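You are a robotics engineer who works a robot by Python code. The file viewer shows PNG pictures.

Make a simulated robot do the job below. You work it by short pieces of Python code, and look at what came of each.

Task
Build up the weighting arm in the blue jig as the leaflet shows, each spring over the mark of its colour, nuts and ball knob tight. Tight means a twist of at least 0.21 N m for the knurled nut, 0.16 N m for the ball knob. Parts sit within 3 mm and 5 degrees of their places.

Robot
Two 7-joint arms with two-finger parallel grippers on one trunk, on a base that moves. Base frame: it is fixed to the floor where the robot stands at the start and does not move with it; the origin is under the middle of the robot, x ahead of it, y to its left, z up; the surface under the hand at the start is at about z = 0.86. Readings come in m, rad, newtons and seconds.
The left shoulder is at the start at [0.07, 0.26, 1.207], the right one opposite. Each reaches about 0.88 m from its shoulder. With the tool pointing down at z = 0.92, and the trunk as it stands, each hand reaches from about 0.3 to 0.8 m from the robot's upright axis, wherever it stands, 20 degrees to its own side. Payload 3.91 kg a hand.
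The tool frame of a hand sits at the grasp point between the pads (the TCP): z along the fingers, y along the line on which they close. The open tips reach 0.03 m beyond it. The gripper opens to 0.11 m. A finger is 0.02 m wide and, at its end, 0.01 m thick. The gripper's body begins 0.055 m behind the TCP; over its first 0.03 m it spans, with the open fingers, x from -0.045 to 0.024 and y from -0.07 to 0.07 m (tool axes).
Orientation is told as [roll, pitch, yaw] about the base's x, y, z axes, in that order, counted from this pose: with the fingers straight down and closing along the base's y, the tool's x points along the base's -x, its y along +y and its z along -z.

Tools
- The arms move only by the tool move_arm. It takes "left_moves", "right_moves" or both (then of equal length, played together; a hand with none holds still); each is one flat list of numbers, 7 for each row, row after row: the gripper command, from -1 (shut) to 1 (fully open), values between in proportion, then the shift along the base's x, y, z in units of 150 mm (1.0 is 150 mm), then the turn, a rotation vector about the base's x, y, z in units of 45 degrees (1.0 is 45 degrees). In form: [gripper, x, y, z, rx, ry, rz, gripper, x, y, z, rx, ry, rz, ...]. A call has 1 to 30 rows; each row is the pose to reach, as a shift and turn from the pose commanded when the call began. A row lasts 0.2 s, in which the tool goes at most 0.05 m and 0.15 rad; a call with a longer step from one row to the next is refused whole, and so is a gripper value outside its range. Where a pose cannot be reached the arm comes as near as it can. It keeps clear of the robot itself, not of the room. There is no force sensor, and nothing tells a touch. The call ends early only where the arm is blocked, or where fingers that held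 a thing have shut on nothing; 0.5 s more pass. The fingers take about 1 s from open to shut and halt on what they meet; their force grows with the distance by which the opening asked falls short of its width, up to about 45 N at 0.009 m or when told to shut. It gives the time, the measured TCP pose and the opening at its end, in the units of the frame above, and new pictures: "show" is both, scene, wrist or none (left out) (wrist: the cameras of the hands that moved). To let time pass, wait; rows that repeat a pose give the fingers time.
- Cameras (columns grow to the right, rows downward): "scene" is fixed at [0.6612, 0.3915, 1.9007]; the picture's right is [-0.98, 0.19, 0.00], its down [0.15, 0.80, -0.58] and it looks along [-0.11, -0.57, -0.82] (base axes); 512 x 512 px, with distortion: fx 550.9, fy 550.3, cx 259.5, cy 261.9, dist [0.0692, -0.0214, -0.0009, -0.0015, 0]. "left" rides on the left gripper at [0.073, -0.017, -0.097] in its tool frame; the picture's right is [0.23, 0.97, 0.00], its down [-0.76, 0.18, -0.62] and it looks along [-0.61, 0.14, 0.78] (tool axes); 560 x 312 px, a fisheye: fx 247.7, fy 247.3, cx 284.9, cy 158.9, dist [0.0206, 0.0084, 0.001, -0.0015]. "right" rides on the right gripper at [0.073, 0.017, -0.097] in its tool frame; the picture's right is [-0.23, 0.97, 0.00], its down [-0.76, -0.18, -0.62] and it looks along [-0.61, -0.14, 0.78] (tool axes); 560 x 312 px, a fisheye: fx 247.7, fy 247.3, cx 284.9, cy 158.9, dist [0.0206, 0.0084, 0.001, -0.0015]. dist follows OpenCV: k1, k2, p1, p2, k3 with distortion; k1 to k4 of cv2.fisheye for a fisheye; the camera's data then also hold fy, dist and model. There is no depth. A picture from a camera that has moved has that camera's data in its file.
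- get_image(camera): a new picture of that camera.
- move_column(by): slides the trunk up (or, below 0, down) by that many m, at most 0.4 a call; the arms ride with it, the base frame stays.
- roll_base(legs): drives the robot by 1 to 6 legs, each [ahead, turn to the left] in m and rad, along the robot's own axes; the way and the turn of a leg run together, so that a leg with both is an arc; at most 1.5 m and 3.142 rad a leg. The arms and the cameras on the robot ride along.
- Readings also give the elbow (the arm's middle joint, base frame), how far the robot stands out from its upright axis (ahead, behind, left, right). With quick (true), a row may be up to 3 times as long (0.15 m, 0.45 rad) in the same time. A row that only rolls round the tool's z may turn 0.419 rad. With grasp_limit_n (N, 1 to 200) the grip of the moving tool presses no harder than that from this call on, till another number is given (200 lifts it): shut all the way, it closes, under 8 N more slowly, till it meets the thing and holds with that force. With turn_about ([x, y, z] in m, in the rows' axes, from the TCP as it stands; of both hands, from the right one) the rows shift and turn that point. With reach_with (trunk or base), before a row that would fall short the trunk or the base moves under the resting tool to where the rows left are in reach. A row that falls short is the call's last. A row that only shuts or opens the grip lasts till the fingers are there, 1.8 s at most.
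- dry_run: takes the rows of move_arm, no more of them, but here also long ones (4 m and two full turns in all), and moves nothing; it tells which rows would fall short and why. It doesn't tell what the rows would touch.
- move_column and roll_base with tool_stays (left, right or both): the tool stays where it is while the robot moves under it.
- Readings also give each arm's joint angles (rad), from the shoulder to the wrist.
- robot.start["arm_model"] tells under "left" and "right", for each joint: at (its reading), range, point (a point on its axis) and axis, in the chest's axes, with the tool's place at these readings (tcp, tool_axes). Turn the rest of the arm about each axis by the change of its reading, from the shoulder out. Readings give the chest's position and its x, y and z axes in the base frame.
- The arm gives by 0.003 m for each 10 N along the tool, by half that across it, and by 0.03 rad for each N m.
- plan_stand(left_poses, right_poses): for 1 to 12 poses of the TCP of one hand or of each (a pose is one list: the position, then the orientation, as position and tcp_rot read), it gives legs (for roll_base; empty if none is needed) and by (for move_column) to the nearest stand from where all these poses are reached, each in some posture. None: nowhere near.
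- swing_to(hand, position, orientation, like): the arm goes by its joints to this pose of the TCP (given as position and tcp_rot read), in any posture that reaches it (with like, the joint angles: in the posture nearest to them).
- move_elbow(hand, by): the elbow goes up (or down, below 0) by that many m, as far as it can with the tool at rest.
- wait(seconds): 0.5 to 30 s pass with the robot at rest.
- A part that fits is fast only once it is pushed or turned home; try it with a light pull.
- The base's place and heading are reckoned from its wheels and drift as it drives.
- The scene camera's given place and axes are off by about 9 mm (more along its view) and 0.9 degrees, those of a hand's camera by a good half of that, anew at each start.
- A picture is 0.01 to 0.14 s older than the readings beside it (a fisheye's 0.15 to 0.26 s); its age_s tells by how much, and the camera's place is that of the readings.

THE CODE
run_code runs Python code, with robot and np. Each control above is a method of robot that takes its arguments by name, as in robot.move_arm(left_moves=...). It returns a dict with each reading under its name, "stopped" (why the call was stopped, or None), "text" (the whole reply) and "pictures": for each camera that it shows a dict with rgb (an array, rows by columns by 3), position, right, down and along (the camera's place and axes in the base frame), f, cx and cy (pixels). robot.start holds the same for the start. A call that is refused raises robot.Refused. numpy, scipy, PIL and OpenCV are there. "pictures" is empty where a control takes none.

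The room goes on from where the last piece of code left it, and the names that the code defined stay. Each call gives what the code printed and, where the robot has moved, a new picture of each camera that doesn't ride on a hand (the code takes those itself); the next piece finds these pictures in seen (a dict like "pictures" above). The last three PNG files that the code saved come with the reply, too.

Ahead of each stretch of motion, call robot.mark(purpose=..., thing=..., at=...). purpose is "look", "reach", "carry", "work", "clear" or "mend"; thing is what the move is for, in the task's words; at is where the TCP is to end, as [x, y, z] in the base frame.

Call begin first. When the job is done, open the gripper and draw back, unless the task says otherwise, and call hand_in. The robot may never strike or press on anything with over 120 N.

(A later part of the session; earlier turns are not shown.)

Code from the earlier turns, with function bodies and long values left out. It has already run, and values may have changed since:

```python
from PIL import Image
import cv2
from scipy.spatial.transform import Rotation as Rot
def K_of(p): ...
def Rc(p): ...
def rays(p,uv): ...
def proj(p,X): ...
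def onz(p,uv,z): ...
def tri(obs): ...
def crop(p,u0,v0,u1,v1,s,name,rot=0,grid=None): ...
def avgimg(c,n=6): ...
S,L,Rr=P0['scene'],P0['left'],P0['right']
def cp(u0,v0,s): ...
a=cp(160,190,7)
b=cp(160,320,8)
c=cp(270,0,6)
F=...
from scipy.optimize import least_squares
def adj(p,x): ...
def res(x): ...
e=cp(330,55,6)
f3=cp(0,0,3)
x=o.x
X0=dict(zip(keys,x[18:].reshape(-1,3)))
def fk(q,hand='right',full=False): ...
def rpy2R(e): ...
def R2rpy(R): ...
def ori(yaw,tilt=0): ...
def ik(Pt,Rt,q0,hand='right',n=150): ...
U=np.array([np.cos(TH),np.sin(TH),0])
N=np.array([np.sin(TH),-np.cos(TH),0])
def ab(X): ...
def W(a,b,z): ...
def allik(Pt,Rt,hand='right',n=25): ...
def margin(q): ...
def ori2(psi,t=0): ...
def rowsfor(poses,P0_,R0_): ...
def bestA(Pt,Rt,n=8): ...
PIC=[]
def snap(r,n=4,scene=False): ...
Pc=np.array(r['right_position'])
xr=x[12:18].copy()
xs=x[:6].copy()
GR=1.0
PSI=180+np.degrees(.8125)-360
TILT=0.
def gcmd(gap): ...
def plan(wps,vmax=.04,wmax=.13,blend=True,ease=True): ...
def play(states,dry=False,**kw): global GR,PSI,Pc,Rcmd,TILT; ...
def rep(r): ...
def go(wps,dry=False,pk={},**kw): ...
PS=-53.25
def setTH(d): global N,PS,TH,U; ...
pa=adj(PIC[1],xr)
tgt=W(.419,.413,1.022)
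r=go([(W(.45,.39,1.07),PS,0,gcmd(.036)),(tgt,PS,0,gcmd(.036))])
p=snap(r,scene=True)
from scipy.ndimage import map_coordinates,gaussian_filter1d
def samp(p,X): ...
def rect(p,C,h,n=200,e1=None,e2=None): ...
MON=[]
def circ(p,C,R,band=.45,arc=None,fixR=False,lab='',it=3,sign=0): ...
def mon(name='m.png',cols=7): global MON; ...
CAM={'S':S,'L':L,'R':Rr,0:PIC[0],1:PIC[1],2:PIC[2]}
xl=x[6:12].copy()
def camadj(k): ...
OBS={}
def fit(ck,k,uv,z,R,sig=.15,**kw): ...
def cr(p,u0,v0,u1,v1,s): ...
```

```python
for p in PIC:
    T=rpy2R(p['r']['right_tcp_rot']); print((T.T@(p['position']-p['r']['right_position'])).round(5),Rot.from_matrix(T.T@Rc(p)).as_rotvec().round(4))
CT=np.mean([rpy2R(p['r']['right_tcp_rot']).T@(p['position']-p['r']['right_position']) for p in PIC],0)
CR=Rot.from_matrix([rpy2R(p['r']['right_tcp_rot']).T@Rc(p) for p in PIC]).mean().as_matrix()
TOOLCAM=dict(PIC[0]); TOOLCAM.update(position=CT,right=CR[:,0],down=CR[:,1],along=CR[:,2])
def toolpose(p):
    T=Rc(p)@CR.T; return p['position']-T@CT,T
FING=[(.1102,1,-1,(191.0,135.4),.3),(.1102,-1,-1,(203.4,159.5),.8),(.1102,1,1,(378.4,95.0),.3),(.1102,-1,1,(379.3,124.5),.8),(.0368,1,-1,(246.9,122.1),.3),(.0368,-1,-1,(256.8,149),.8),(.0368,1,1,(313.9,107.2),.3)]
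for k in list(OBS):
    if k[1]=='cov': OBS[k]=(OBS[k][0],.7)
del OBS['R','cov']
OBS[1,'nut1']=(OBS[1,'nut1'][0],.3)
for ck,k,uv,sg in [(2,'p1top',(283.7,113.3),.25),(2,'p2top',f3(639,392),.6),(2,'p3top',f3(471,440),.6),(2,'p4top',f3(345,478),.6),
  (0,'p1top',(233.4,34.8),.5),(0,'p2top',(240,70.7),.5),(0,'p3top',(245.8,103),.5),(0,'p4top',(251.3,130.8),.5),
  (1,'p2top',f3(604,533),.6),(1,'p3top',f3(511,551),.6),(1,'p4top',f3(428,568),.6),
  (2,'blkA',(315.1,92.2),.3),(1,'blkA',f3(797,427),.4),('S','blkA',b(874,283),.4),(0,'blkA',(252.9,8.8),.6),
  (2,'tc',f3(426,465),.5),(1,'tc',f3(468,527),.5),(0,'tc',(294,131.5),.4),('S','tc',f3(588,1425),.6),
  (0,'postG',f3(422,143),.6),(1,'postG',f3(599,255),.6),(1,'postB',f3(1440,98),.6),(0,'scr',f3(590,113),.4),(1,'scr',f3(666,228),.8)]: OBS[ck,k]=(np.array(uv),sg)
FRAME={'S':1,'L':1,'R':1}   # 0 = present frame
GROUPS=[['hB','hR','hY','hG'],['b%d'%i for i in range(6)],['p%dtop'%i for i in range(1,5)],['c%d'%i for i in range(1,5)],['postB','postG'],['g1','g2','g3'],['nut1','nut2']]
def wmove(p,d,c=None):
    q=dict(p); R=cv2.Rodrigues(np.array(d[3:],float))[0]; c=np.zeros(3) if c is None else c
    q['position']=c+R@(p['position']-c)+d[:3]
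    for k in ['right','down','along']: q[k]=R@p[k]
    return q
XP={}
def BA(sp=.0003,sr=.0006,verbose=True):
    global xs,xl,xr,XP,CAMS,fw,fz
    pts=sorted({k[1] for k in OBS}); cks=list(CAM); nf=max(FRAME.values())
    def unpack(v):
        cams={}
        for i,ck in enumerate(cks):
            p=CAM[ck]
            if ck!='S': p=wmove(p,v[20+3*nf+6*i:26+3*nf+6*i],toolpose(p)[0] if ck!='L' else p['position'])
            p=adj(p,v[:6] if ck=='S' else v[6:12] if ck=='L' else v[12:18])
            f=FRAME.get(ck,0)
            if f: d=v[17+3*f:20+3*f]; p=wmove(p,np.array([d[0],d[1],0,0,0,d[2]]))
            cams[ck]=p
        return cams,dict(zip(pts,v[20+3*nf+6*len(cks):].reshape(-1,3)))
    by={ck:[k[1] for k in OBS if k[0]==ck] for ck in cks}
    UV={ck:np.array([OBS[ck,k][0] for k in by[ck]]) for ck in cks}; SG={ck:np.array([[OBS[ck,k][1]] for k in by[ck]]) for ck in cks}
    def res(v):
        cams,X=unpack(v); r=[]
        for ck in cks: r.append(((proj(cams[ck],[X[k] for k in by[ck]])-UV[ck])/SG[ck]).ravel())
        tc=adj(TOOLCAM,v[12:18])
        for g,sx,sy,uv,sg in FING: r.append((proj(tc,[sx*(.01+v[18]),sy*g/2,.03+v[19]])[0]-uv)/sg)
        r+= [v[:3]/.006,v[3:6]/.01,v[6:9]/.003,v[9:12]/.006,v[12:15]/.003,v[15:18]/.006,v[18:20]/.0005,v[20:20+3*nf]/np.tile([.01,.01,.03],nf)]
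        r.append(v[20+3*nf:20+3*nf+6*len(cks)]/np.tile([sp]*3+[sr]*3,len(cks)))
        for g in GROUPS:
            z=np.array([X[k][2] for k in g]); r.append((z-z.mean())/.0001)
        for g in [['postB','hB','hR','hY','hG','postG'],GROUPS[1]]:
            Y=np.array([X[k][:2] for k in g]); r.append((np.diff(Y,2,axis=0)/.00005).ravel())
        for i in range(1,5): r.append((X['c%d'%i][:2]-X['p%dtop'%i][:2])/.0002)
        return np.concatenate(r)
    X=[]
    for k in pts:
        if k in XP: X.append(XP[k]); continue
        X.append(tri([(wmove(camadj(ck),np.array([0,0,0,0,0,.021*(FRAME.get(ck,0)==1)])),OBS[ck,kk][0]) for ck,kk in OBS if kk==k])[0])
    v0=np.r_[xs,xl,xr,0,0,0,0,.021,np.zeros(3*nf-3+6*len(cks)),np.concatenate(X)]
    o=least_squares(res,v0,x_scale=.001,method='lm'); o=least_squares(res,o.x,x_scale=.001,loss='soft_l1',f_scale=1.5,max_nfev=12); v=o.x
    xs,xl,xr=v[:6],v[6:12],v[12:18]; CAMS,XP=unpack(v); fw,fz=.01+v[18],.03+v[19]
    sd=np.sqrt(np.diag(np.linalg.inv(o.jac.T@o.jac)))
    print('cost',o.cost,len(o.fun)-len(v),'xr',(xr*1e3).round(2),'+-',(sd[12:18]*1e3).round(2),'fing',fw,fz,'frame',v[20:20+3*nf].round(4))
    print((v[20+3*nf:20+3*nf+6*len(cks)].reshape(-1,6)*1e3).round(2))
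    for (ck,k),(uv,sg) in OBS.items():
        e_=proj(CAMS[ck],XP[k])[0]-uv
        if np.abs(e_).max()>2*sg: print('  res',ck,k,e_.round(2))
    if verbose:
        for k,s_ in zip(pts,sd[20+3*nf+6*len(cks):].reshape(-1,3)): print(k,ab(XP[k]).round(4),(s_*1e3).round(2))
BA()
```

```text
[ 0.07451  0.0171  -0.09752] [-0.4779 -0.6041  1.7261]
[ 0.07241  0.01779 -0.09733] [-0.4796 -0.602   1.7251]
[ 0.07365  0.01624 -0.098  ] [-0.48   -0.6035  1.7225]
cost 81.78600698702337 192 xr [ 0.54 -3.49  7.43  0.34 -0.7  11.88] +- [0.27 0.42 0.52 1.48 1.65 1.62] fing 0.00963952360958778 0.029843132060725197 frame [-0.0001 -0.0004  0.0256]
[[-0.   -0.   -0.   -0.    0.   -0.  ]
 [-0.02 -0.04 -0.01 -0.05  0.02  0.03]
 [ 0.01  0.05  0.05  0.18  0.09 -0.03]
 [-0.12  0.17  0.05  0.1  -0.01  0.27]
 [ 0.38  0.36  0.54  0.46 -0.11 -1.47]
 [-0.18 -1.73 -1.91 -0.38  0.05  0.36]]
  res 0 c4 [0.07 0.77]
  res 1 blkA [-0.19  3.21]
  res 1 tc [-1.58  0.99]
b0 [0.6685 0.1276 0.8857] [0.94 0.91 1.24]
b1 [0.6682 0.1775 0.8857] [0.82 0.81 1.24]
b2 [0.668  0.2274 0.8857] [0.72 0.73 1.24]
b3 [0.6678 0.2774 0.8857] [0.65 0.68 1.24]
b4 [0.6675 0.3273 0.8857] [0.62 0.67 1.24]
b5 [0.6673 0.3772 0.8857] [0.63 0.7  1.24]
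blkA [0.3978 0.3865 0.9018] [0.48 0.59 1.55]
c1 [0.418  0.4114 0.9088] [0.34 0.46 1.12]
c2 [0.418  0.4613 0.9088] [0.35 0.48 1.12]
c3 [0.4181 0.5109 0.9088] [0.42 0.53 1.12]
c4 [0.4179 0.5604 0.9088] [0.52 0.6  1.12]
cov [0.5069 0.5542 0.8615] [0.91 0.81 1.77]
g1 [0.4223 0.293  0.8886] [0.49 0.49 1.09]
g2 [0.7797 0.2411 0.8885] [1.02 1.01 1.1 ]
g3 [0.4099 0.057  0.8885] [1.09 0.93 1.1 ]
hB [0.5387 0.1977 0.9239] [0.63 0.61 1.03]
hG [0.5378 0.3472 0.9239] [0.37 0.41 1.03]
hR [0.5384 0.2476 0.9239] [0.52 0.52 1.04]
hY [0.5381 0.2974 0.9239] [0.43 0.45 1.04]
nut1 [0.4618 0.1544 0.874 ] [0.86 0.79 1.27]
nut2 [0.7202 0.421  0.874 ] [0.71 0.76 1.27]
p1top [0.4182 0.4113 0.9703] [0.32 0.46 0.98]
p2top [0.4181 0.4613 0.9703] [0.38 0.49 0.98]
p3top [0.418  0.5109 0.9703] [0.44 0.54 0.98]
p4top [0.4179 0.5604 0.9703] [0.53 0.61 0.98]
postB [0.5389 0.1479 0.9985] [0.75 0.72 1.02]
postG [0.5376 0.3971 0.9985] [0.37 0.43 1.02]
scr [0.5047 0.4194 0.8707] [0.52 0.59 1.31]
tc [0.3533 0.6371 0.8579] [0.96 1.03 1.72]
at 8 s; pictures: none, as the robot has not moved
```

```python
def fused(p):
    r=p['r']; P1,T1=toolpose(p); P2=np.array(r['right_position']); T2=rpy2R(r['right_tcp_rot'])
    Pm=(P1+P2+p['cmd'][0])/3 if 'cmd' in p else (P1+P2)/2
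    return camat(p,Pm,Rot.from_matrix([T1,T2]).mean().as_matrix())
def camat(p,Pm,T):
    q=dict(p); M=T@CR; q.update(position=Pm+T@CT,right=M[:,0],down=M[:,1],along=M[:,2]); return q
def fkw(r):
    Pq,Tq=fk(r['right_joint angles']); A=np.array(r['chest axes']).T
    return A@Pq+r['chest position'],A@Tq
def cmp(p):
    for nm,(Pp,Tp) in [('cam',toolpose(p)),('tcp',(np.array(p['r']['right_position']),rpy2R(p['r']['right_tcp_rot']))),('fk ',fkw(p['r']))]:
        print('  ',nm,(ab(Pp-p['cmd'][0])*1e3).round(1),(ab(Rot.from_matrix(Tp@p['cmd'][1].T).as_rotvec())*1e3).round(1))
for i,p in enumerate(PIC): print(i); cmp(p); CAM[i]=fused(p)
Rr['r']=robot.start; CAM['R']=fused(Rr)
del OBS[1,'blkA'],OBS[1,'tc']
BA(.0006,.0008)
def intool(cam,X):
    tc=adj(TOOLCAM,xr); return tc['position']+Rc(tc)@(Rc(cam).T@(X-cam['position']))
print(intool(CAMS[2],XP['p1top']),intool(CAMS[2],XP['c1']))
```

```text
0
   cam [ 0.3 -1.  -0.1] [-0.2 -1.7 -1.8]
   tcp [0. 0. 0.] [ 0.2 -1.  -0. ]
   fk  [-0.7 -1.1 -0.8] [-0.2  1.  -2.2]
1
   cam [-0.5 -1.4 -1.2] [-0.1  6.6 -2.2]
   tcp [ 0.6 -0.6 -0.9] [ 1.   7.  -2.2]
   fk  [-0.6 -1.7 -1.9] [-0.4  5.5 -3.8]
2
   cam [-0.2 -1.1  2.3] [ 0.4  0.8 -5.2]
   tcp [-0.3 -1.8  1.8] [ 0.   0.  -7.1]
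   fk  [-1.3 -1.9  0.6] [-0.1  1.5 -4.1]
cost 49.10115448946114 188 xr [ 0.34 -3.28  7.54  1.63  0.7  10.71] +- [0.29 0.42 0.52 1.63 1.77 1.66] fing 0.009613878422892916 0.029863961650922366 frame [ 0.0009 -0.0012  0.0257]
[[-0.   -0.    0.   -0.    0.   -0.  ]
 [-0.11 -0.11 -0.03 -0.08  0.04  0.07]
 [ 0.08  0.13  0.17  0.26  0.09 -0.14]
 [-0.25  0.2   0.34 -0.03 -0.19  0.22]
 [ 0.22  0.61  0.26  0.1   0.22 -1.41]
 [ 0.02 -1.1  -1.23 -0.18 -0.14  0.71]]
  res 0 c4 [-0.01  0.77]
b0 [0.6693 0.1282 0.8852] [0.99 1.08 1.35]
b1 [0.669  0.1783 0.8852] [0.87 0.98 1.35]
b2 [0.6686 0.2283 0.8852] [0.78 0.9  1.35]
b3 [0.6683 0.2783 0.8852] [0.72 0.85 1.35]
b4 [0.6679 0.3284 0.8852] [0.7  0.83 1.35]
b5 [0.6676 0.3784 0.8852] [0.73 0.85 1.35]
blkA [0.3978 0.3873 0.9027] [0.59 0.67 1.54]
c1 [0.4177 0.4121 0.9083] [0.46 0.6  1.2 ]
c2 [0.4177 0.4621 0.9083] [0.48 0.63 1.2 ]
c3 [0.4176 0.5118 0.9083] [0.55 0.68 1.2 ]
c4 [0.4174 0.5614 0.9083] [0.66 0.76 1.2 ]
cov [0.5066 0.5553 0.8608] [1.01 0.91 1.82]
g1 [0.4222 0.2936 0.8882] [0.57 0.62 1.21]
g2 [0.7804 0.2422 0.8882] [1.08 1.2  1.21]
g3 [0.4104 0.057  0.8881] [1.17 1.04 1.21]
hB [0.5391 0.1982 0.9235] [0.69 0.76 1.14]
hG [0.538  0.3481 0.9235] [0.47 0.58 1.14]
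hR [0.5387 0.2482 0.9235] [0.59 0.67 1.14]
hY [0.5384 0.2981 0.9235] [0.51 0.61 1.14]
nut1 [0.4622 0.1546 0.8734] [0.92 0.9  1.37]
nut2 [0.7205 0.4223 0.8734] [0.82 0.92 1.37]
p1top [0.4179 0.412  0.97  ] [0.45 0.59 1.05]
p2top [0.4177 0.4621 0.97  ] [0.5  0.64 1.05]
p3top [0.4176 0.5118 0.97  ] [0.57 0.69 1.05]
p4top [0.4174 0.5613 0.97  ] [0.67 0.77 1.05]
postB [0.5395 0.1483 0.9983] [0.82 0.86 1.11]
postG [0.5376 0.398  0.9983] [0.48 0.59 1.1 ]
scr [0.5046 0.4202 0.8702] [0.61 0.71 1.42]
tc [0.3526 0.6383 0.8579] [1.04 1.16 1.8 ]
[-0.00185996 -0.00057234  0.05213633] [-0.00199359 -0.00065645  0.11384404]
at 8 s; pictures: none, as the robot has not moved
```

```python
tgt=W(.4171,.4131,.960)
r=go([(W(.4171,.4131,1.005),PS,0,gcmd(.03),.025),(tgt,PS,0,gcmd(.024),.025)])
p=snap(r); cmp(p); i=len(PIC)-1; CAM[i]=fused(p)
crop(p,0,0,560,312,3,'a.png',grid=20); crop(p,230,80,350,210,9,'b.png',grid=10)
pa=camadj(i); print(i,proj(pa,[XP['p1top'],XP['c1'],XP['g1']]))
```

```text
t 9.0 cmd ab [0.4171 0.4131 0.96  ] psi -52.0 tilt 0.0 err ab mm [ 0.5 -1.6  0.9] mrad [-2.   0.  -4.1] gap 0.0249 q [-0.565, 2.115, 0.108, 1.998, -0.915, 0.211, 0.843] cz 1.2061
   cam [-0.6 -2.  -0.6] [-0.4  1.1 -4.3]
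   tcp [ 0.5 -1.6  0.9] [-2.   0.  -4.1]
   fk  [-0.3 -1.8  0.3] [ 1.6  1.2 -6.3]
3 [[283.83010543 175.2978691 ]
 [283.18165572 110.12975873]
 [437.73627394  64.10789644]]
at 9 s; pictures: scene, a.png, b.png
```

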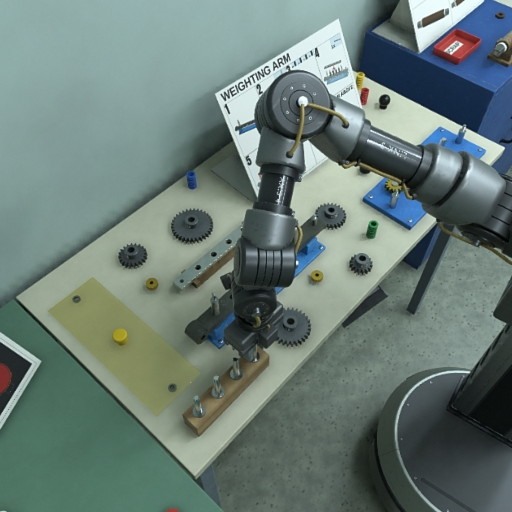

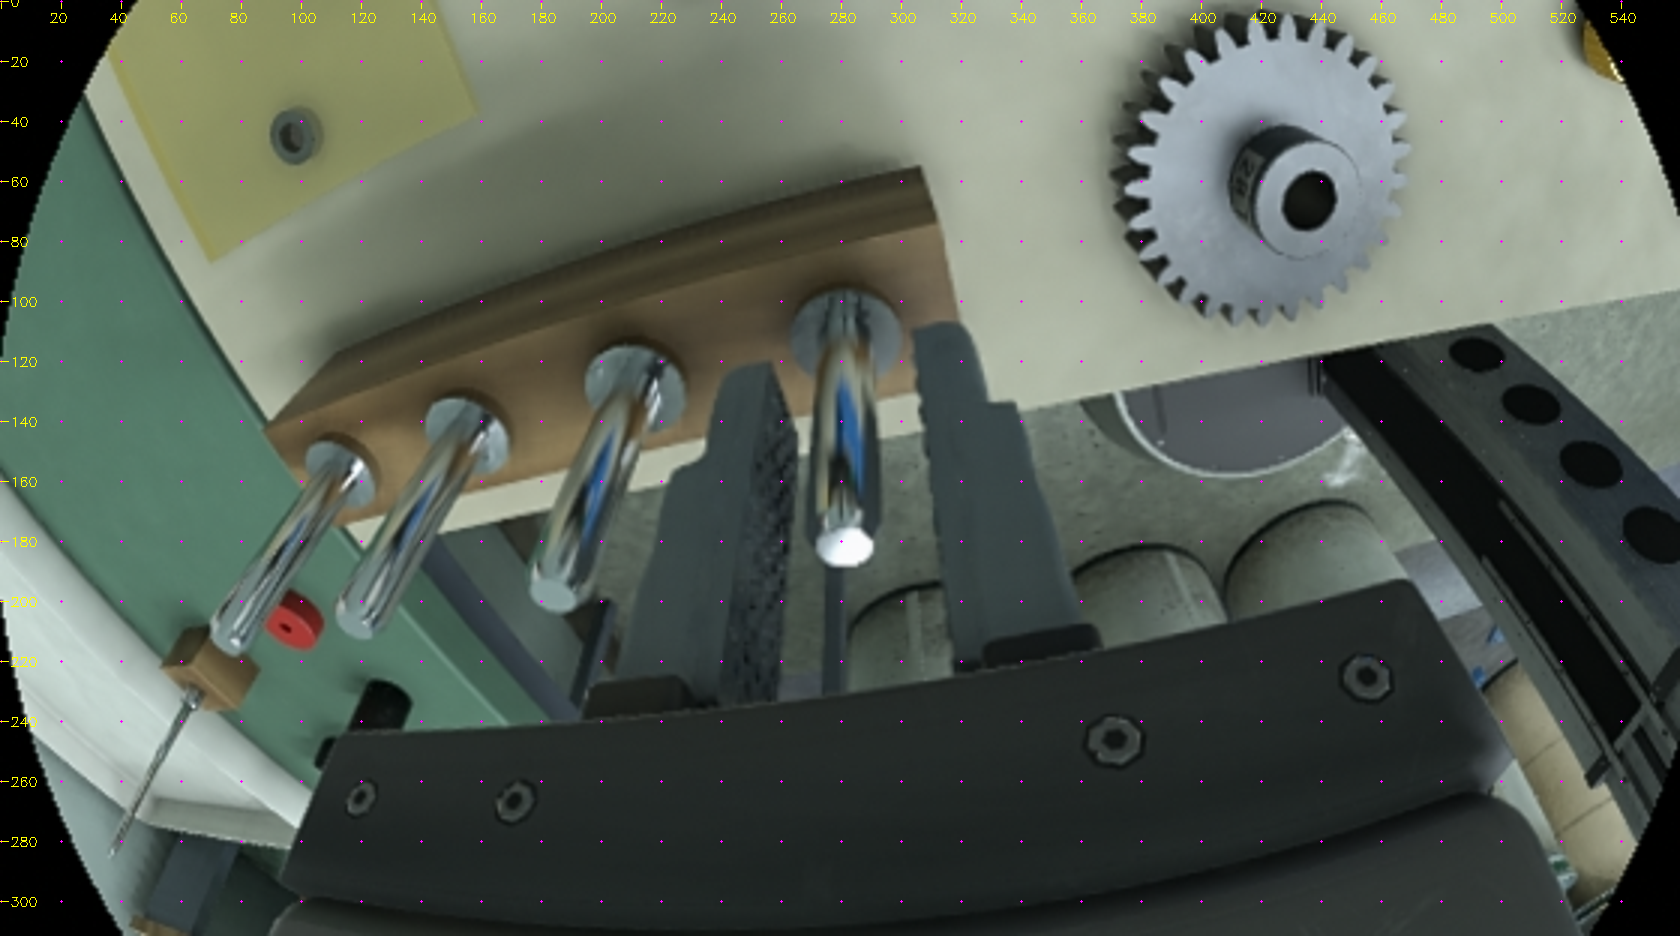

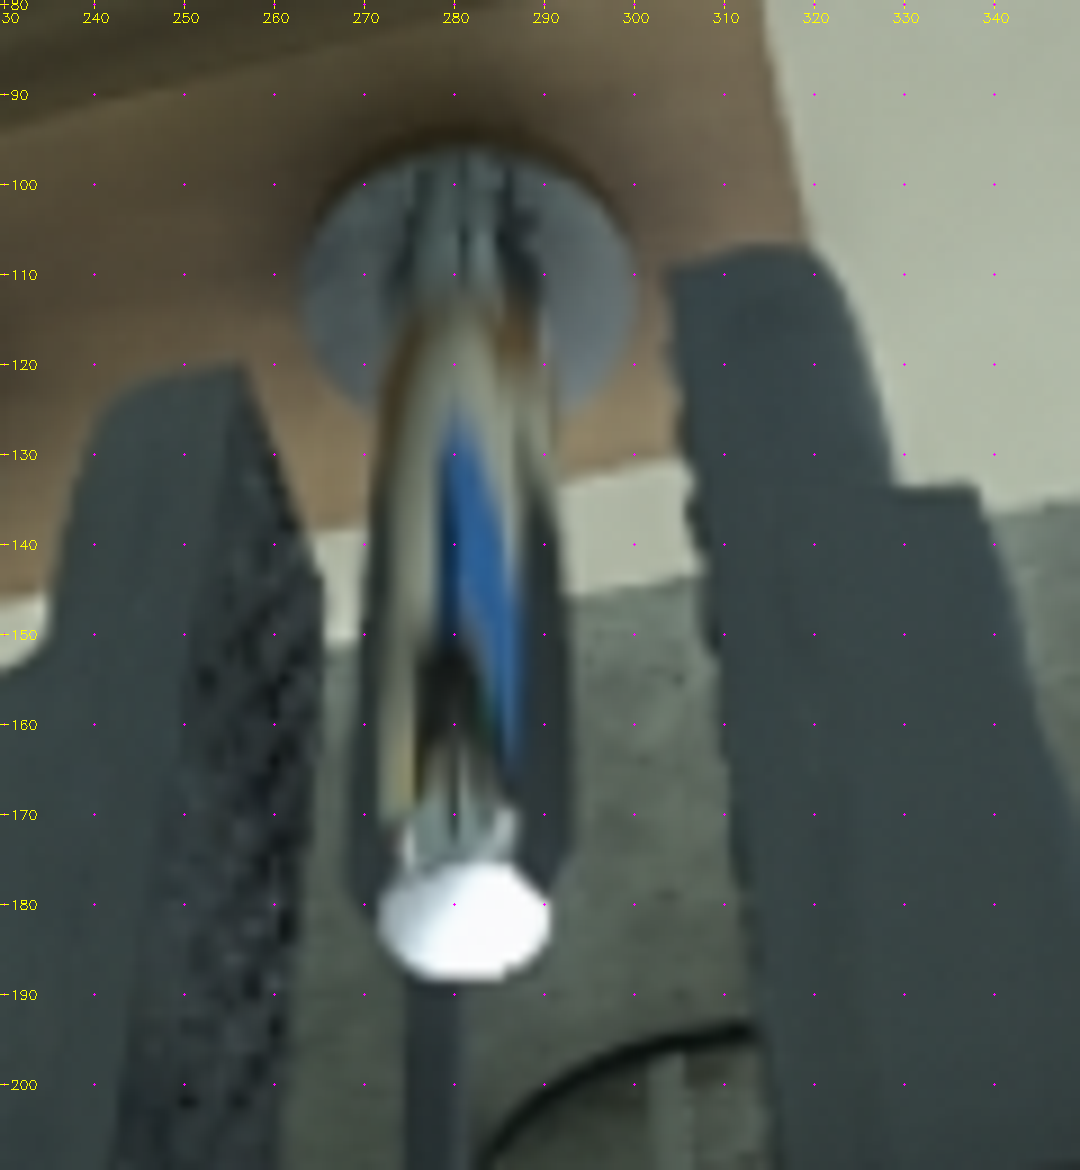

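```python
for k,uv in zip(['c1','c2','c3','c4'],[(281.6,112.4),f3(635,388),f3(467,436),f3(341,475)]): fit(3,k,uv,.9083,.0124,band=.15,arc=(-125,125),sig=.3)
for k,uv in zip(['p1top','p2top','p3top','p4top'],[(281.2,181.8),f3(553,594),f3(356,623),f3(229,642)]): fit(3,k,uv,.972,.0042,band=.3,sig=.3 if k<'p3' else .6)
for k in ['p1top','p2top','p3top','p4top']: fit(2,k,OBS[2,k][0],.972,.0042,band=.3,sig=.3 if k<'p2' else .8,fixR=True)
fit(3,'g1',f3(1309,200),.888,.008,sign=1)
fit(3,'cov',f3(296,135),.862,.009,sign=1,band=.3,sig=.7)
mon()
for k in list(OBS):
    if 'top' in k[1] and k[0] not in (2,3): OBS[k]=(OBS[k][0],1.2)
FING+=[(.0249,1,-1,(256.5,119.7),.3),(.0249,1,1,(303.6,109.3),.3),(.0249,-1,-1,(265.8,146),.8)]
BA(.0006,.0008)
for i in (2,3): print(intool(CAMS[i],XP['p1top']),intool(CAMS[i],XP['c1']))
```

```text
cost 68.81223943591114 214 xr [ 0.51 -3.39  7.83  0.94  0.24 10.71] +- [0.28 0.41 0.55 1.58 1.74 1.66] fing 0.009529522211282362 0.029874893693806977 frame [ 0.0006 -0.0002  0.0258]
[[-0.   -0.   -0.    0.   -0.   -0.  ]
 [-0.09 -0.11 -0.01 -0.07  0.04  0.06]
 [ 0.06  0.14  0.18  0.29  0.14 -0.11]
 [-0.38  0.59  0.29  0.18  0.    0.14]
 [ 0.22  1.19  0.26  0.05  0.23 -1.34]
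 [ 0.12 -0.46 -1.18 -0.47  0.07  0.64]
 [ 0.02 -1.77  0.01  0.55 -0.48  0.11]]
  res 0 c4 [-0.02  0.64]
  res 2 p1top [-0.28  1.02]
b0 [0.6685 0.1287 0.8852] [0.97 1.02 1.19]
b1 [0.6682 0.1788 0.8852] [0.86 0.92 1.19]
b2 [0.6679 0.2288 0.8852] [0.76 0.86 1.19]
b3 [0.6675 0.2788 0.8852] [0.7  0.81 1.19]
b4 [0.6672 0.3288 0.8852] [0.67 0.81 1.19]
b5 [0.6669 0.3788 0.8852] [0.69 0.84 1.19]
blkA [0.3972 0.3877 0.9028] [0.55 0.66 1.41]
c1 [0.417  0.4125 0.9082] [0.4  0.58 1.  ]
c2 [0.417  0.4624 0.9082] [0.41 0.62 1.  ]
c3 [0.4171 0.512  0.9082] [0.49 0.68 1.  ]
c4 [0.417  0.5615 0.9082] [0.6  0.75 1.  ]
cov [0.5059 0.5556 0.8602] [0.93 0.86 1.58]
g1 [0.4216 0.294  0.8881] [0.54 0.6  1.02]
g2 [0.7796 0.2427 0.8881] [1.06 1.13 1.03]
g3 [0.4098 0.0576 0.8881] [1.09 1.01 1.03]
hB [0.5384 0.1987 0.9235] [0.67 0.75 1.  ]
hG [0.5373 0.3484 0.9235] [0.44 0.59 1.  ]
hR [0.538  0.2486 0.9235] [0.57 0.67 1.  ]
hY [0.5377 0.2985 0.9235] [0.49 0.61 1.  ]
nut1 [0.4615 0.1552 0.8734] [0.87 0.89 1.2 ]
nut2 [0.7197 0.4227 0.8734] [0.77 0.9  1.2 ]
p1top [0.417  0.4125 0.971 ] [0.4  0.6  0.87]
p2top [0.417  0.4624 0.971 ] [0.42 0.63 0.87]
p3top [0.4171 0.512  0.971 ] [0.51 0.69 0.87]
p4top [0.417  0.5615 0.971 ] [0.62 0.77 0.87]
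postB [0.5387 0.1488 0.9982] [0.79 0.84 1.02]
postG [0.5369 0.3983 0.9982] [0.44 0.6  1.01]
scr [0.504  0.4206 0.8702] [0.58 0.72 1.28]
tc [0.3521 0.6386 0.858 ] [1.   1.13 1.63]
[-0.00226073 -0.00064417  0.05112437] [-0.00225489 -0.00067234  0.11398631]
[-0.00144459 -0.00167109 -0.01094355] [-0.0014001  -0.00172292  0.05191836]
at 9 s; pictures: m.png
```

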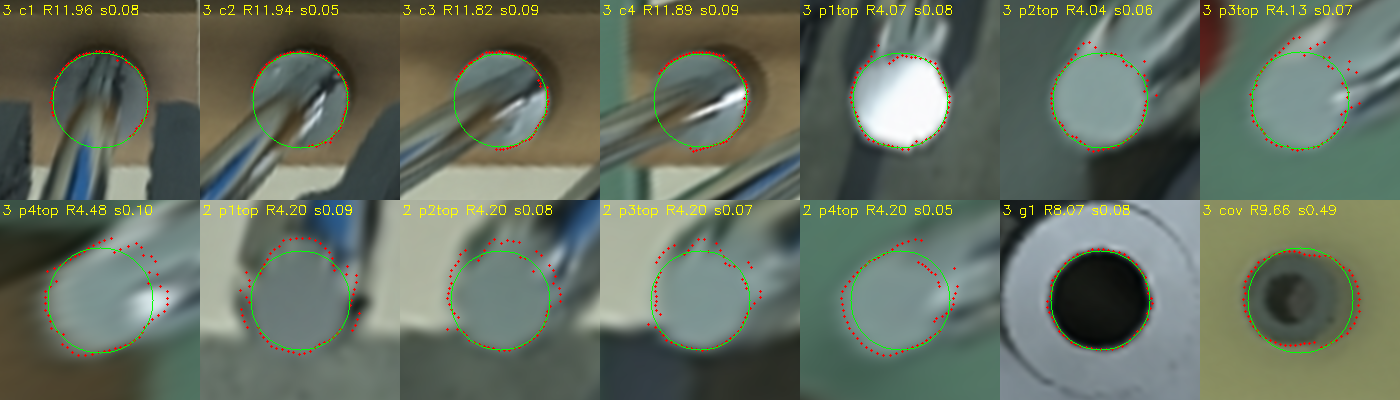

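```python
def st(P_=None,g=None,psi=None,t=None): return np.r_[Pc if P_ is None else P_,PSI if psi is None else psi,TILT if t is None else t,GR if g is None else g]
tgt=Pc+W(-.0012,.0016,0)
r=play([st(tgt),st(tgt,-1)],grasp_limit_n=20)
p=snap(r); cmp(p); i=len(PIC)-1
crop(p,230,80,350,210,9,'b.png',grid=10)
def resect(p,obs,sp=.0015,sr=.0015):
    p0=fused(p); c0=toolpose(p0)[0]
    def f(v):
        q=adj(wmove(p0,v,c0),xr)
        return np.r_[np.concatenate([(proj(q,X)[0]-uv)/sg for X,uv,sg in obs]),v[:3]/sp,v[3:]/sr]
    o=least_squares(f,np.zeros(6),x_scale=.001,loss='soft_l1',f_scale=1.5)
    q=wmove(p0,o.x,c0); Pt,Tt=toolpose(q)
    print('resect cost %.1f'%o.cost,'d',(ab(o.x[:3])*1e3).round(2),(ab(o.x[3:])*1e3).round(1),'true-cmd',(ab(Pt-p['cmd'][0])*1e3).round(2),(ab(Rot.from_matrix(Tt@p['cmd'][1].T).as_rotvec())*1e3).round(1))
    return adj(q,xr)
def ob(pa,k,R,sg,**kw):
    C,_=circ(pa,XP[k] if isinstance(k,str) else k,R,lab=k if isinstance(k,str) else '',**kw); return (XP[k] if isinstance(k,str) else k,proj(pa,C)[0],sg)
def loc_block(p,idx):
    pa=adj(fused(p),xr)
    pa=resect(p,[ob(pa,'g1',.008,.2,sign=1)]); 
    pa=resect(p,[ob(pa,'g1',.008,.2,sign=1)]+[ob(pa,'c%d'%j,.012,.3,band=.15,arc=(-125,125)) for j in idx]+[ob(pa,'p%dtop'%j,.0041,.4,band=.3) for j in idx])
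    return pa
pa=loc_block(p,[2,3,4])
C1,_=circ(pa,XP['p1top'],.0041,band=.3); C2,_=circ(pa,XP['c1'],.012,band=.15,arc=(-75,75),fixR=True)
print(proj(pa,[C1,C2]),ab(C1-XP['p1top']),ab(C2-XP['c1']),intool(pa,C1),intool(pa,C2)); mon()
```

```text
t 10.5 cmd ab [0.4159 0.4147 0.96  ] psi -52.0 tilt 0.0 err ab mm [ 0.9  1.  -0.6] mrad [-5.   4.  -6.1] gap 0.0117 q [-0.581, 2.124, 0.119, 1.988, -0.911, 0.222, 0.843] cz 1.206
   cam [-0.1 -0.9  0.8] [-5.   1.4 -3.7]
   tcp [ 0.9  1.  -0.6] [-5.   4.  -6.1]
   fk  [-0.7 -0.8 -0.2] [-4.1  3.6 -3.5]
resect cost 0.3 d [ 1.08 -0.69 -0.02] [-0.  -0.1  0.1] true-cmd [ 1.34 -0.66  0.05] [-5.   2.7 -4.8]
resect cost 0.9 d [ 0.88 -1.03 -0.3 ] [ 0.8 -0.1  0.4] true-cmd [ 1.14 -1.   -0.24] [-4.2  2.6 -4.5]
[[283.09404342 178.77042252]
 [283.98616581 109.30853407]] [0.00023319 0.0016519  0.        ] [0.00105213 0.00042575 0.        ] [ 0.00018211 -0.00043039 -0.01128124] [0.00117384 0.00050488 0.05158284]
at 11 s; pictures: scene, b.png, m.png
```

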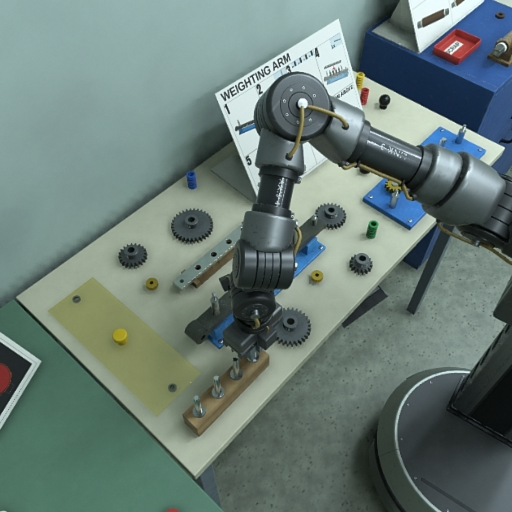

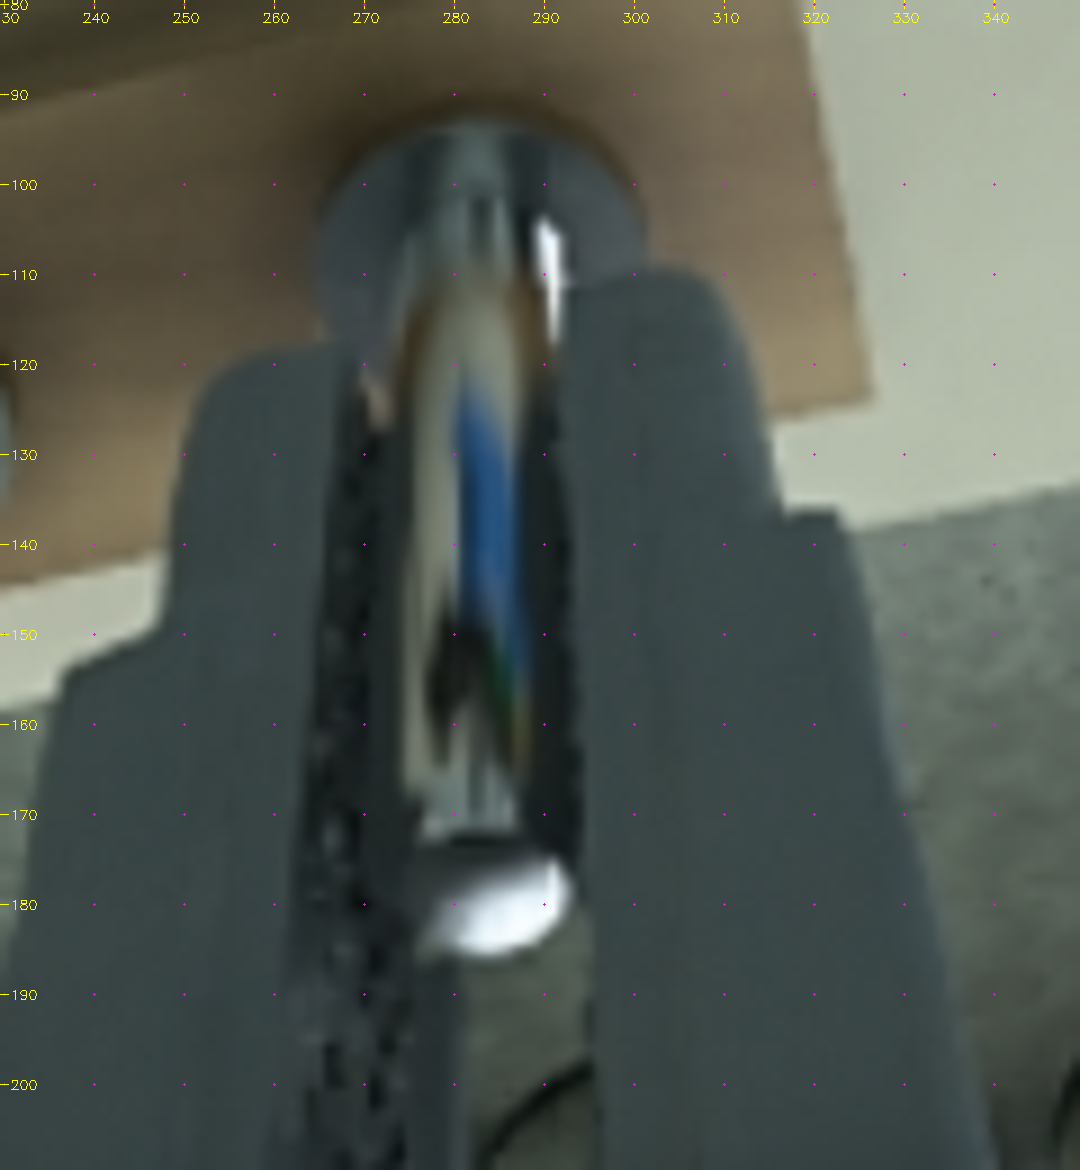

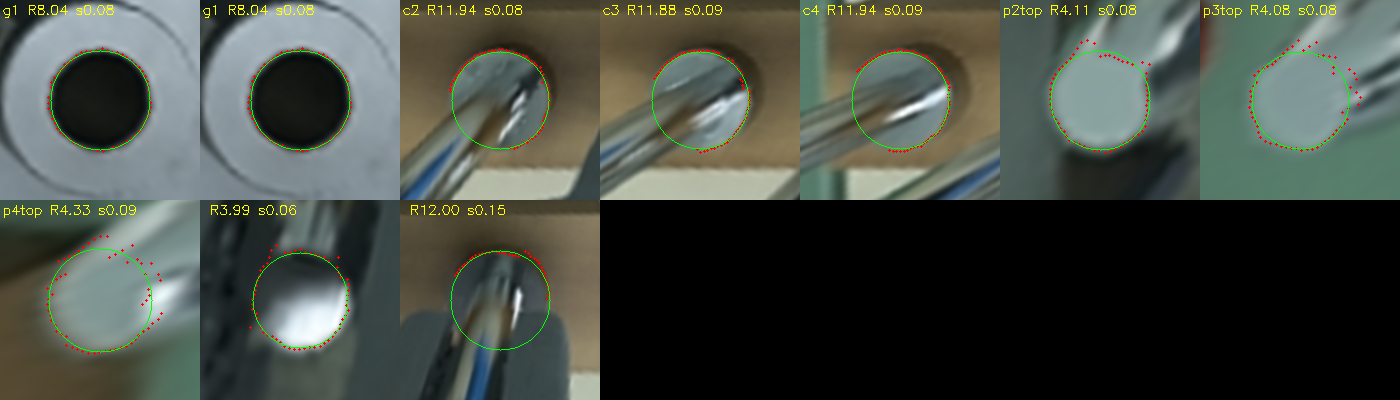

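```python
tgt=XP['hB']*[1,1,0]+W(-.001,0,1.034)
robot.mark(purpose='carry',thing='first pin',at=(XP['hB']*[1,1,0]+[0,0,.98]).tolist())
r=go([(Pc+[0,0,.055],PS,0,-1,.022),(Pc+W(.02,-.04,.08),PS,0,-1),(tgt+[0,0,.004]+W(-.02,.02,0),PS,0,-1),(tgt,PS,0,-1,.025)])
p=snap(r,scene=True); cmp(p); i=len(PIC)-1
crop(p,0,0,560,312,3,'a.png',grid=20); crop(p,230,50,350,200,8,'b.png',grid=10); crop(p['scene'],235,170,335,290,10,'c.png',grid=10)
```

```text
t 13.1 cmd ab [0.5374 0.1987 1.034 ] psi -52.0 tilt 0.0 err ab mm [-2.3 -0.6 -0.9] mrad [ 0.   4.  -6.1] gap 0.0117 q [0.618, 2.281, -1.007, 2.227, -1.028, 0.298, 0.356] cz 1.2066
   cam [-1.3 -0.5 -3.1] [ 1.   3.8 -2.6]
   tcp [-2.3 -0.6 -0.9] [ 0.   4.  -6.1]
   fk  [-2.2 -0.9 -2.6] [ 0.7  3.3 -3.9]
at 13 s; pictures: scene, a.png, b.png, c.png
```

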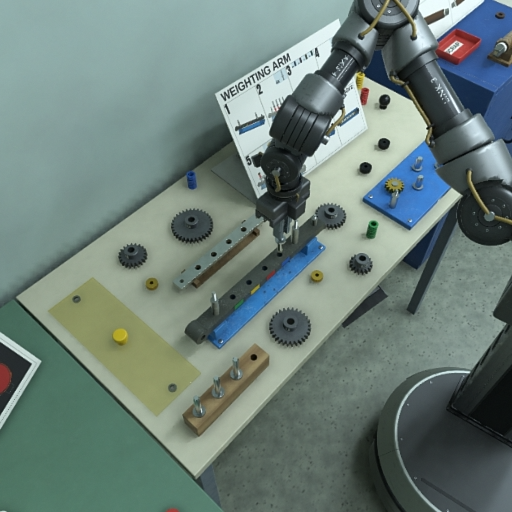

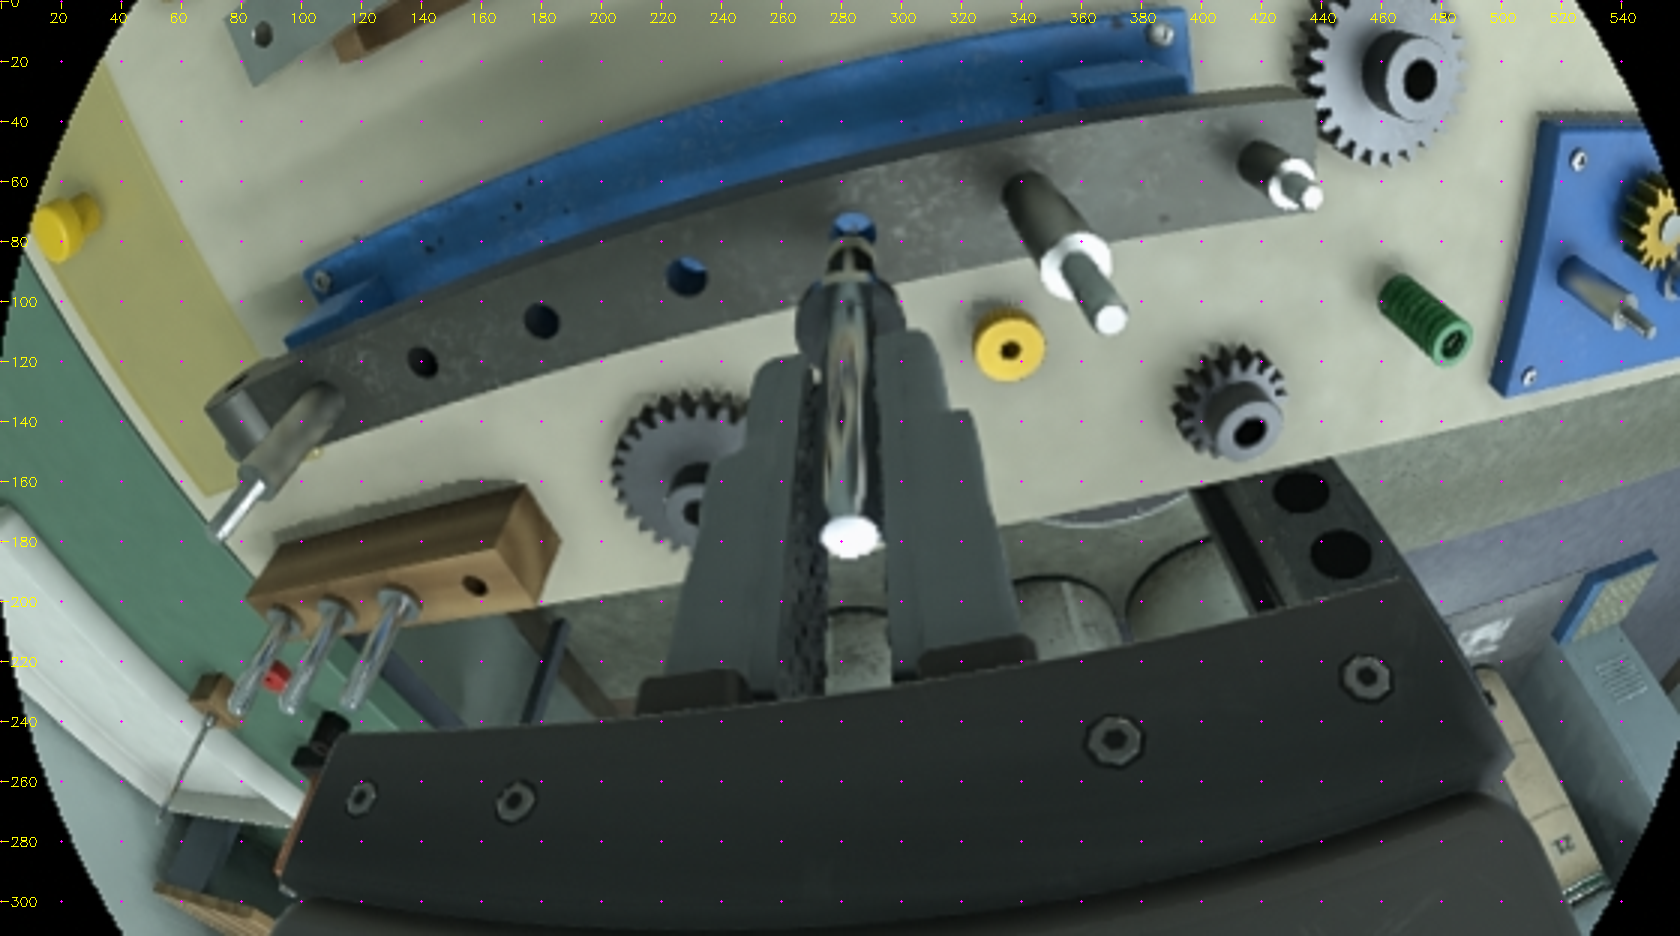

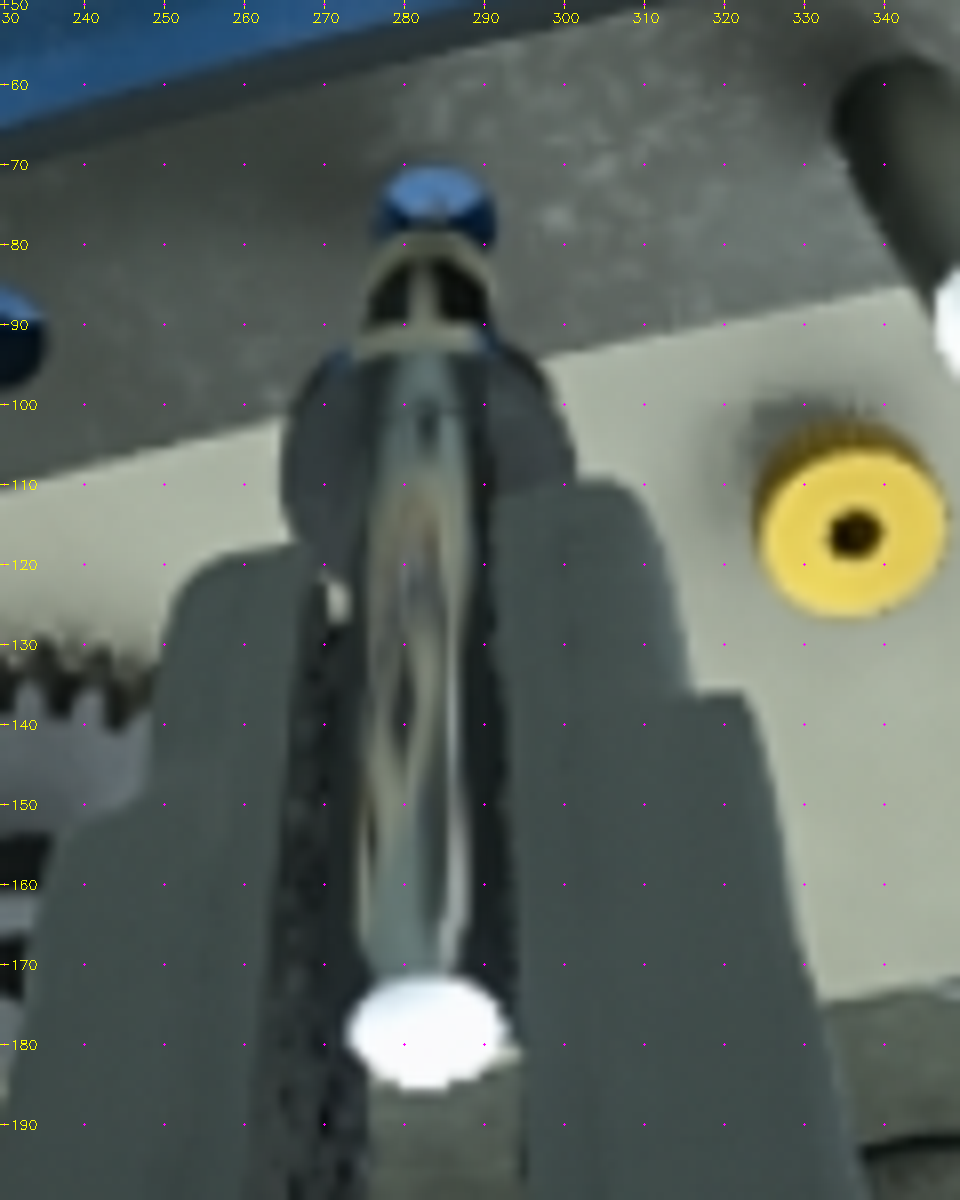

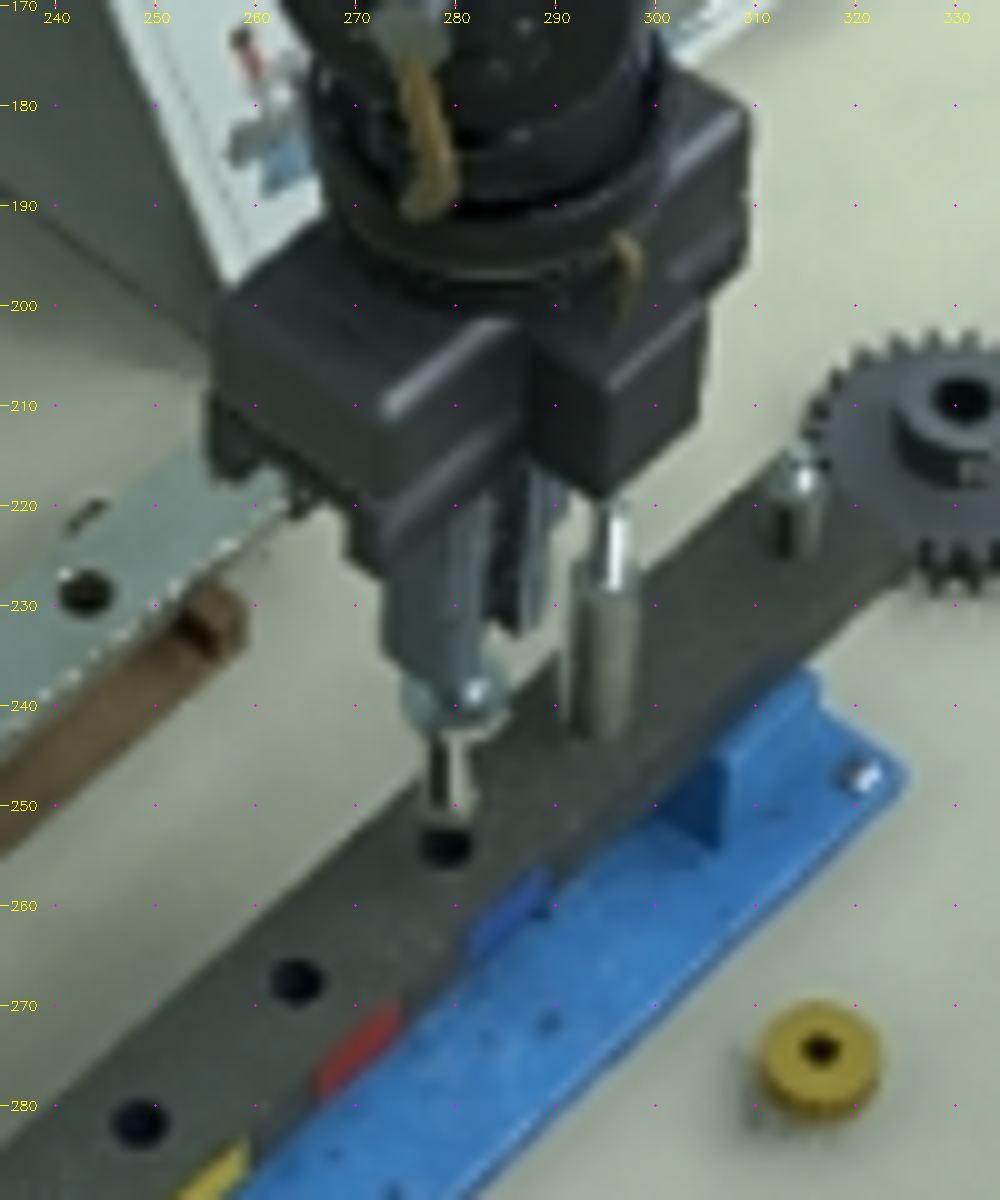

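```python
CAM[5]=fused(PIC[5])
for k,uv in [('hG',f3(423,362)),('hY',f3(541,320)),('hR',f3(686,277))]: fit(5,k,uv,.9235,.0063,band=.25)
fit(5,'hB',(284.2,77.3),.9235,.0063,band=.25,arc=(-100,100),fixR=True,sig=.3)
fit(5,'nut1',(336.3,116.1),.8734,.004,sign=1); fit(5,'g3',f3(1249,430),.888,.008,sign=1)
fit(5,'g4',f3(1420,79),.888,.008,sign=1); fit('S','g4',a(1199,139),.888,.008,sign=1)
fit(5,'b5',f3(263,34),.885,.0045,sign=1,sig=.4)
fit(5,'postB',f3(1110,319),.998,.003,sign=-1,sig=.3); fit(1,'postB',f3(1440,98),.998,.003,sign=-1,sig=.4)
fit(5,'shB',f3(1076,266),.975,.008,sign=-1,sig=.3,band=.25,arc=(-130,130)); fit(1,'shB',f3(1389,78),.975,.008,sign=-1,sig=.4,band=.25,arc=(-130,130))
fit(5,'stud',f3(1312,198),.955,.003,sign=-1,sig=.3); fit(5,'shS',f3(1291,184),.943,.008,sign=-1,sig=.3,band=.25,arc=(-130,130))
fit(1,'shS',f3(1483,57),.943,.008,sign=-1,sig=.4,band=.25,arc=(-110,110)); OBS[1,'stud']=(np.array(f3(1501,64)),.6); OBS['S','stud']=(np.array(a(1082,180)),.7)
mon()
GROUPS[5].append('g4')
for ck in 'SRL':
    for k in ['postB','postG']:
        if (ck,k) in OBS: OBS[ck,k]=(OBS[ck,k][0],1.2)
BA(.0008,.001)
```

```text
cost 71.8124063233845 237 xr [ 0.67 -3.58  7.79 -0.35 -0.91 10.83] +- [0.26 0.4  0.54 1.44 1.64 1.6 ] fing 0.009537954845316972 0.029874224326973037 frame [0.     0.001  0.0238]
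[[-0.   -0.    0.    0.   -0.    0.  ]
 [-0.13 -0.17 -0.02 -0.12  0.06  0.09]
 [ 0.07  0.21  0.27  0.42  0.05 -0.13]
 [-0.9   0.68  0.68  0.3   0.17 -0.39]
 [-0.11  0.94  0.34 -0.26  0.41 -4.03]
 [ 0.16 -0.59 -1.1  -0.72  0.15  0.62]
 [ 0.05 -1.87  0.03  0.72 -0.45 -0.21]
 [ 0.71  0.2  -0.45  0.55 -0.52  1.91]]
  res 0 c4 [-0.01  0.72]
  res 2 p1top [-0.25  1.08]
b0 [0.668  0.1279 0.8852] [0.91 0.83 1.1 ]
b1 [0.6678 0.178  0.8852] [0.81 0.75 1.1 ]
b2 [0.6675 0.2281 0.8852] [0.73 0.69 1.1 ]
b3 [0.6673 0.2781 0.8852] [0.68 0.67 1.1 ]
b4 [0.6671 0.3282 0.8852] [0.66 0.68 1.1 ]
b5 [0.6669 0.3783 0.8852] [0.69 0.72 1.1 ]
blkA [0.397  0.3877 0.9023] [0.61 0.72 1.4 ]
c1 [0.417  0.4126 0.908 ] [0.48 0.65 0.99]
c2 [0.417  0.4626 0.908 ] [0.5  0.7  0.99]
c3 [0.4171 0.5123 0.908 ] [0.57 0.78 0.99]
c4 [0.4171 0.5619 0.908 ] [0.67 0.86 0.99]
cov [0.5062 0.5557 0.8601] [0.98 0.93 1.56]
g1 [0.4214 0.294  0.8879] [0.54 0.58 0.99]
g2 [0.7796 0.2417 0.8879] [1.02 0.99 1.  ]
g3 [0.4085 0.0577 0.8879] [1.   0.83 1.  ]
g4 [ 0.551  -0.0097  0.8879] [1.08 0.95 1.  ]
hB [0.5378 0.1983 0.9233] [0.63 0.57 0.95]
hG [0.5373 0.3481 0.9233] [0.47 0.55 0.95]
hR [0.5376 0.2482 0.9233] [0.55 0.54 0.95]
hY [0.5374 0.2981 0.9233] [0.5  0.53 0.95]
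nut1 [0.4606 0.1551 0.8735] [0.76 0.68 1.07]
nut2 [0.72   0.4221 0.8735] [0.77 0.84 1.08]
p1top [0.417  0.4125 0.9709] [0.48 0.66 0.88]
p2top [0.417  0.4626 0.9709] [0.5  0.72 0.88]
p3top [0.4171 0.5123 0.9709] [0.59 0.79 0.88]
p4top [0.4171 0.5619 0.9709] [0.68 0.88 0.88]
postB [0.538  0.1484 0.9989] [0.72 0.63 0.91]
postG [0.5371 0.398  0.9989] [0.49 0.6  0.92]
scr [0.504  0.4205 0.87  ] [0.62 0.74 1.23]
shB [0.5378 0.1483 0.9732] [0.88 0.66 1.29]
shS [0.5383 0.0786 0.9439] [1.53 0.78 1.94]
stud [0.538  0.0782 0.9542] [1.51 0.77 1.86]
tc [0.3522 0.639  0.858 ] [1.04 1.23 1.58]
at 13 s; pictures: m.png
```

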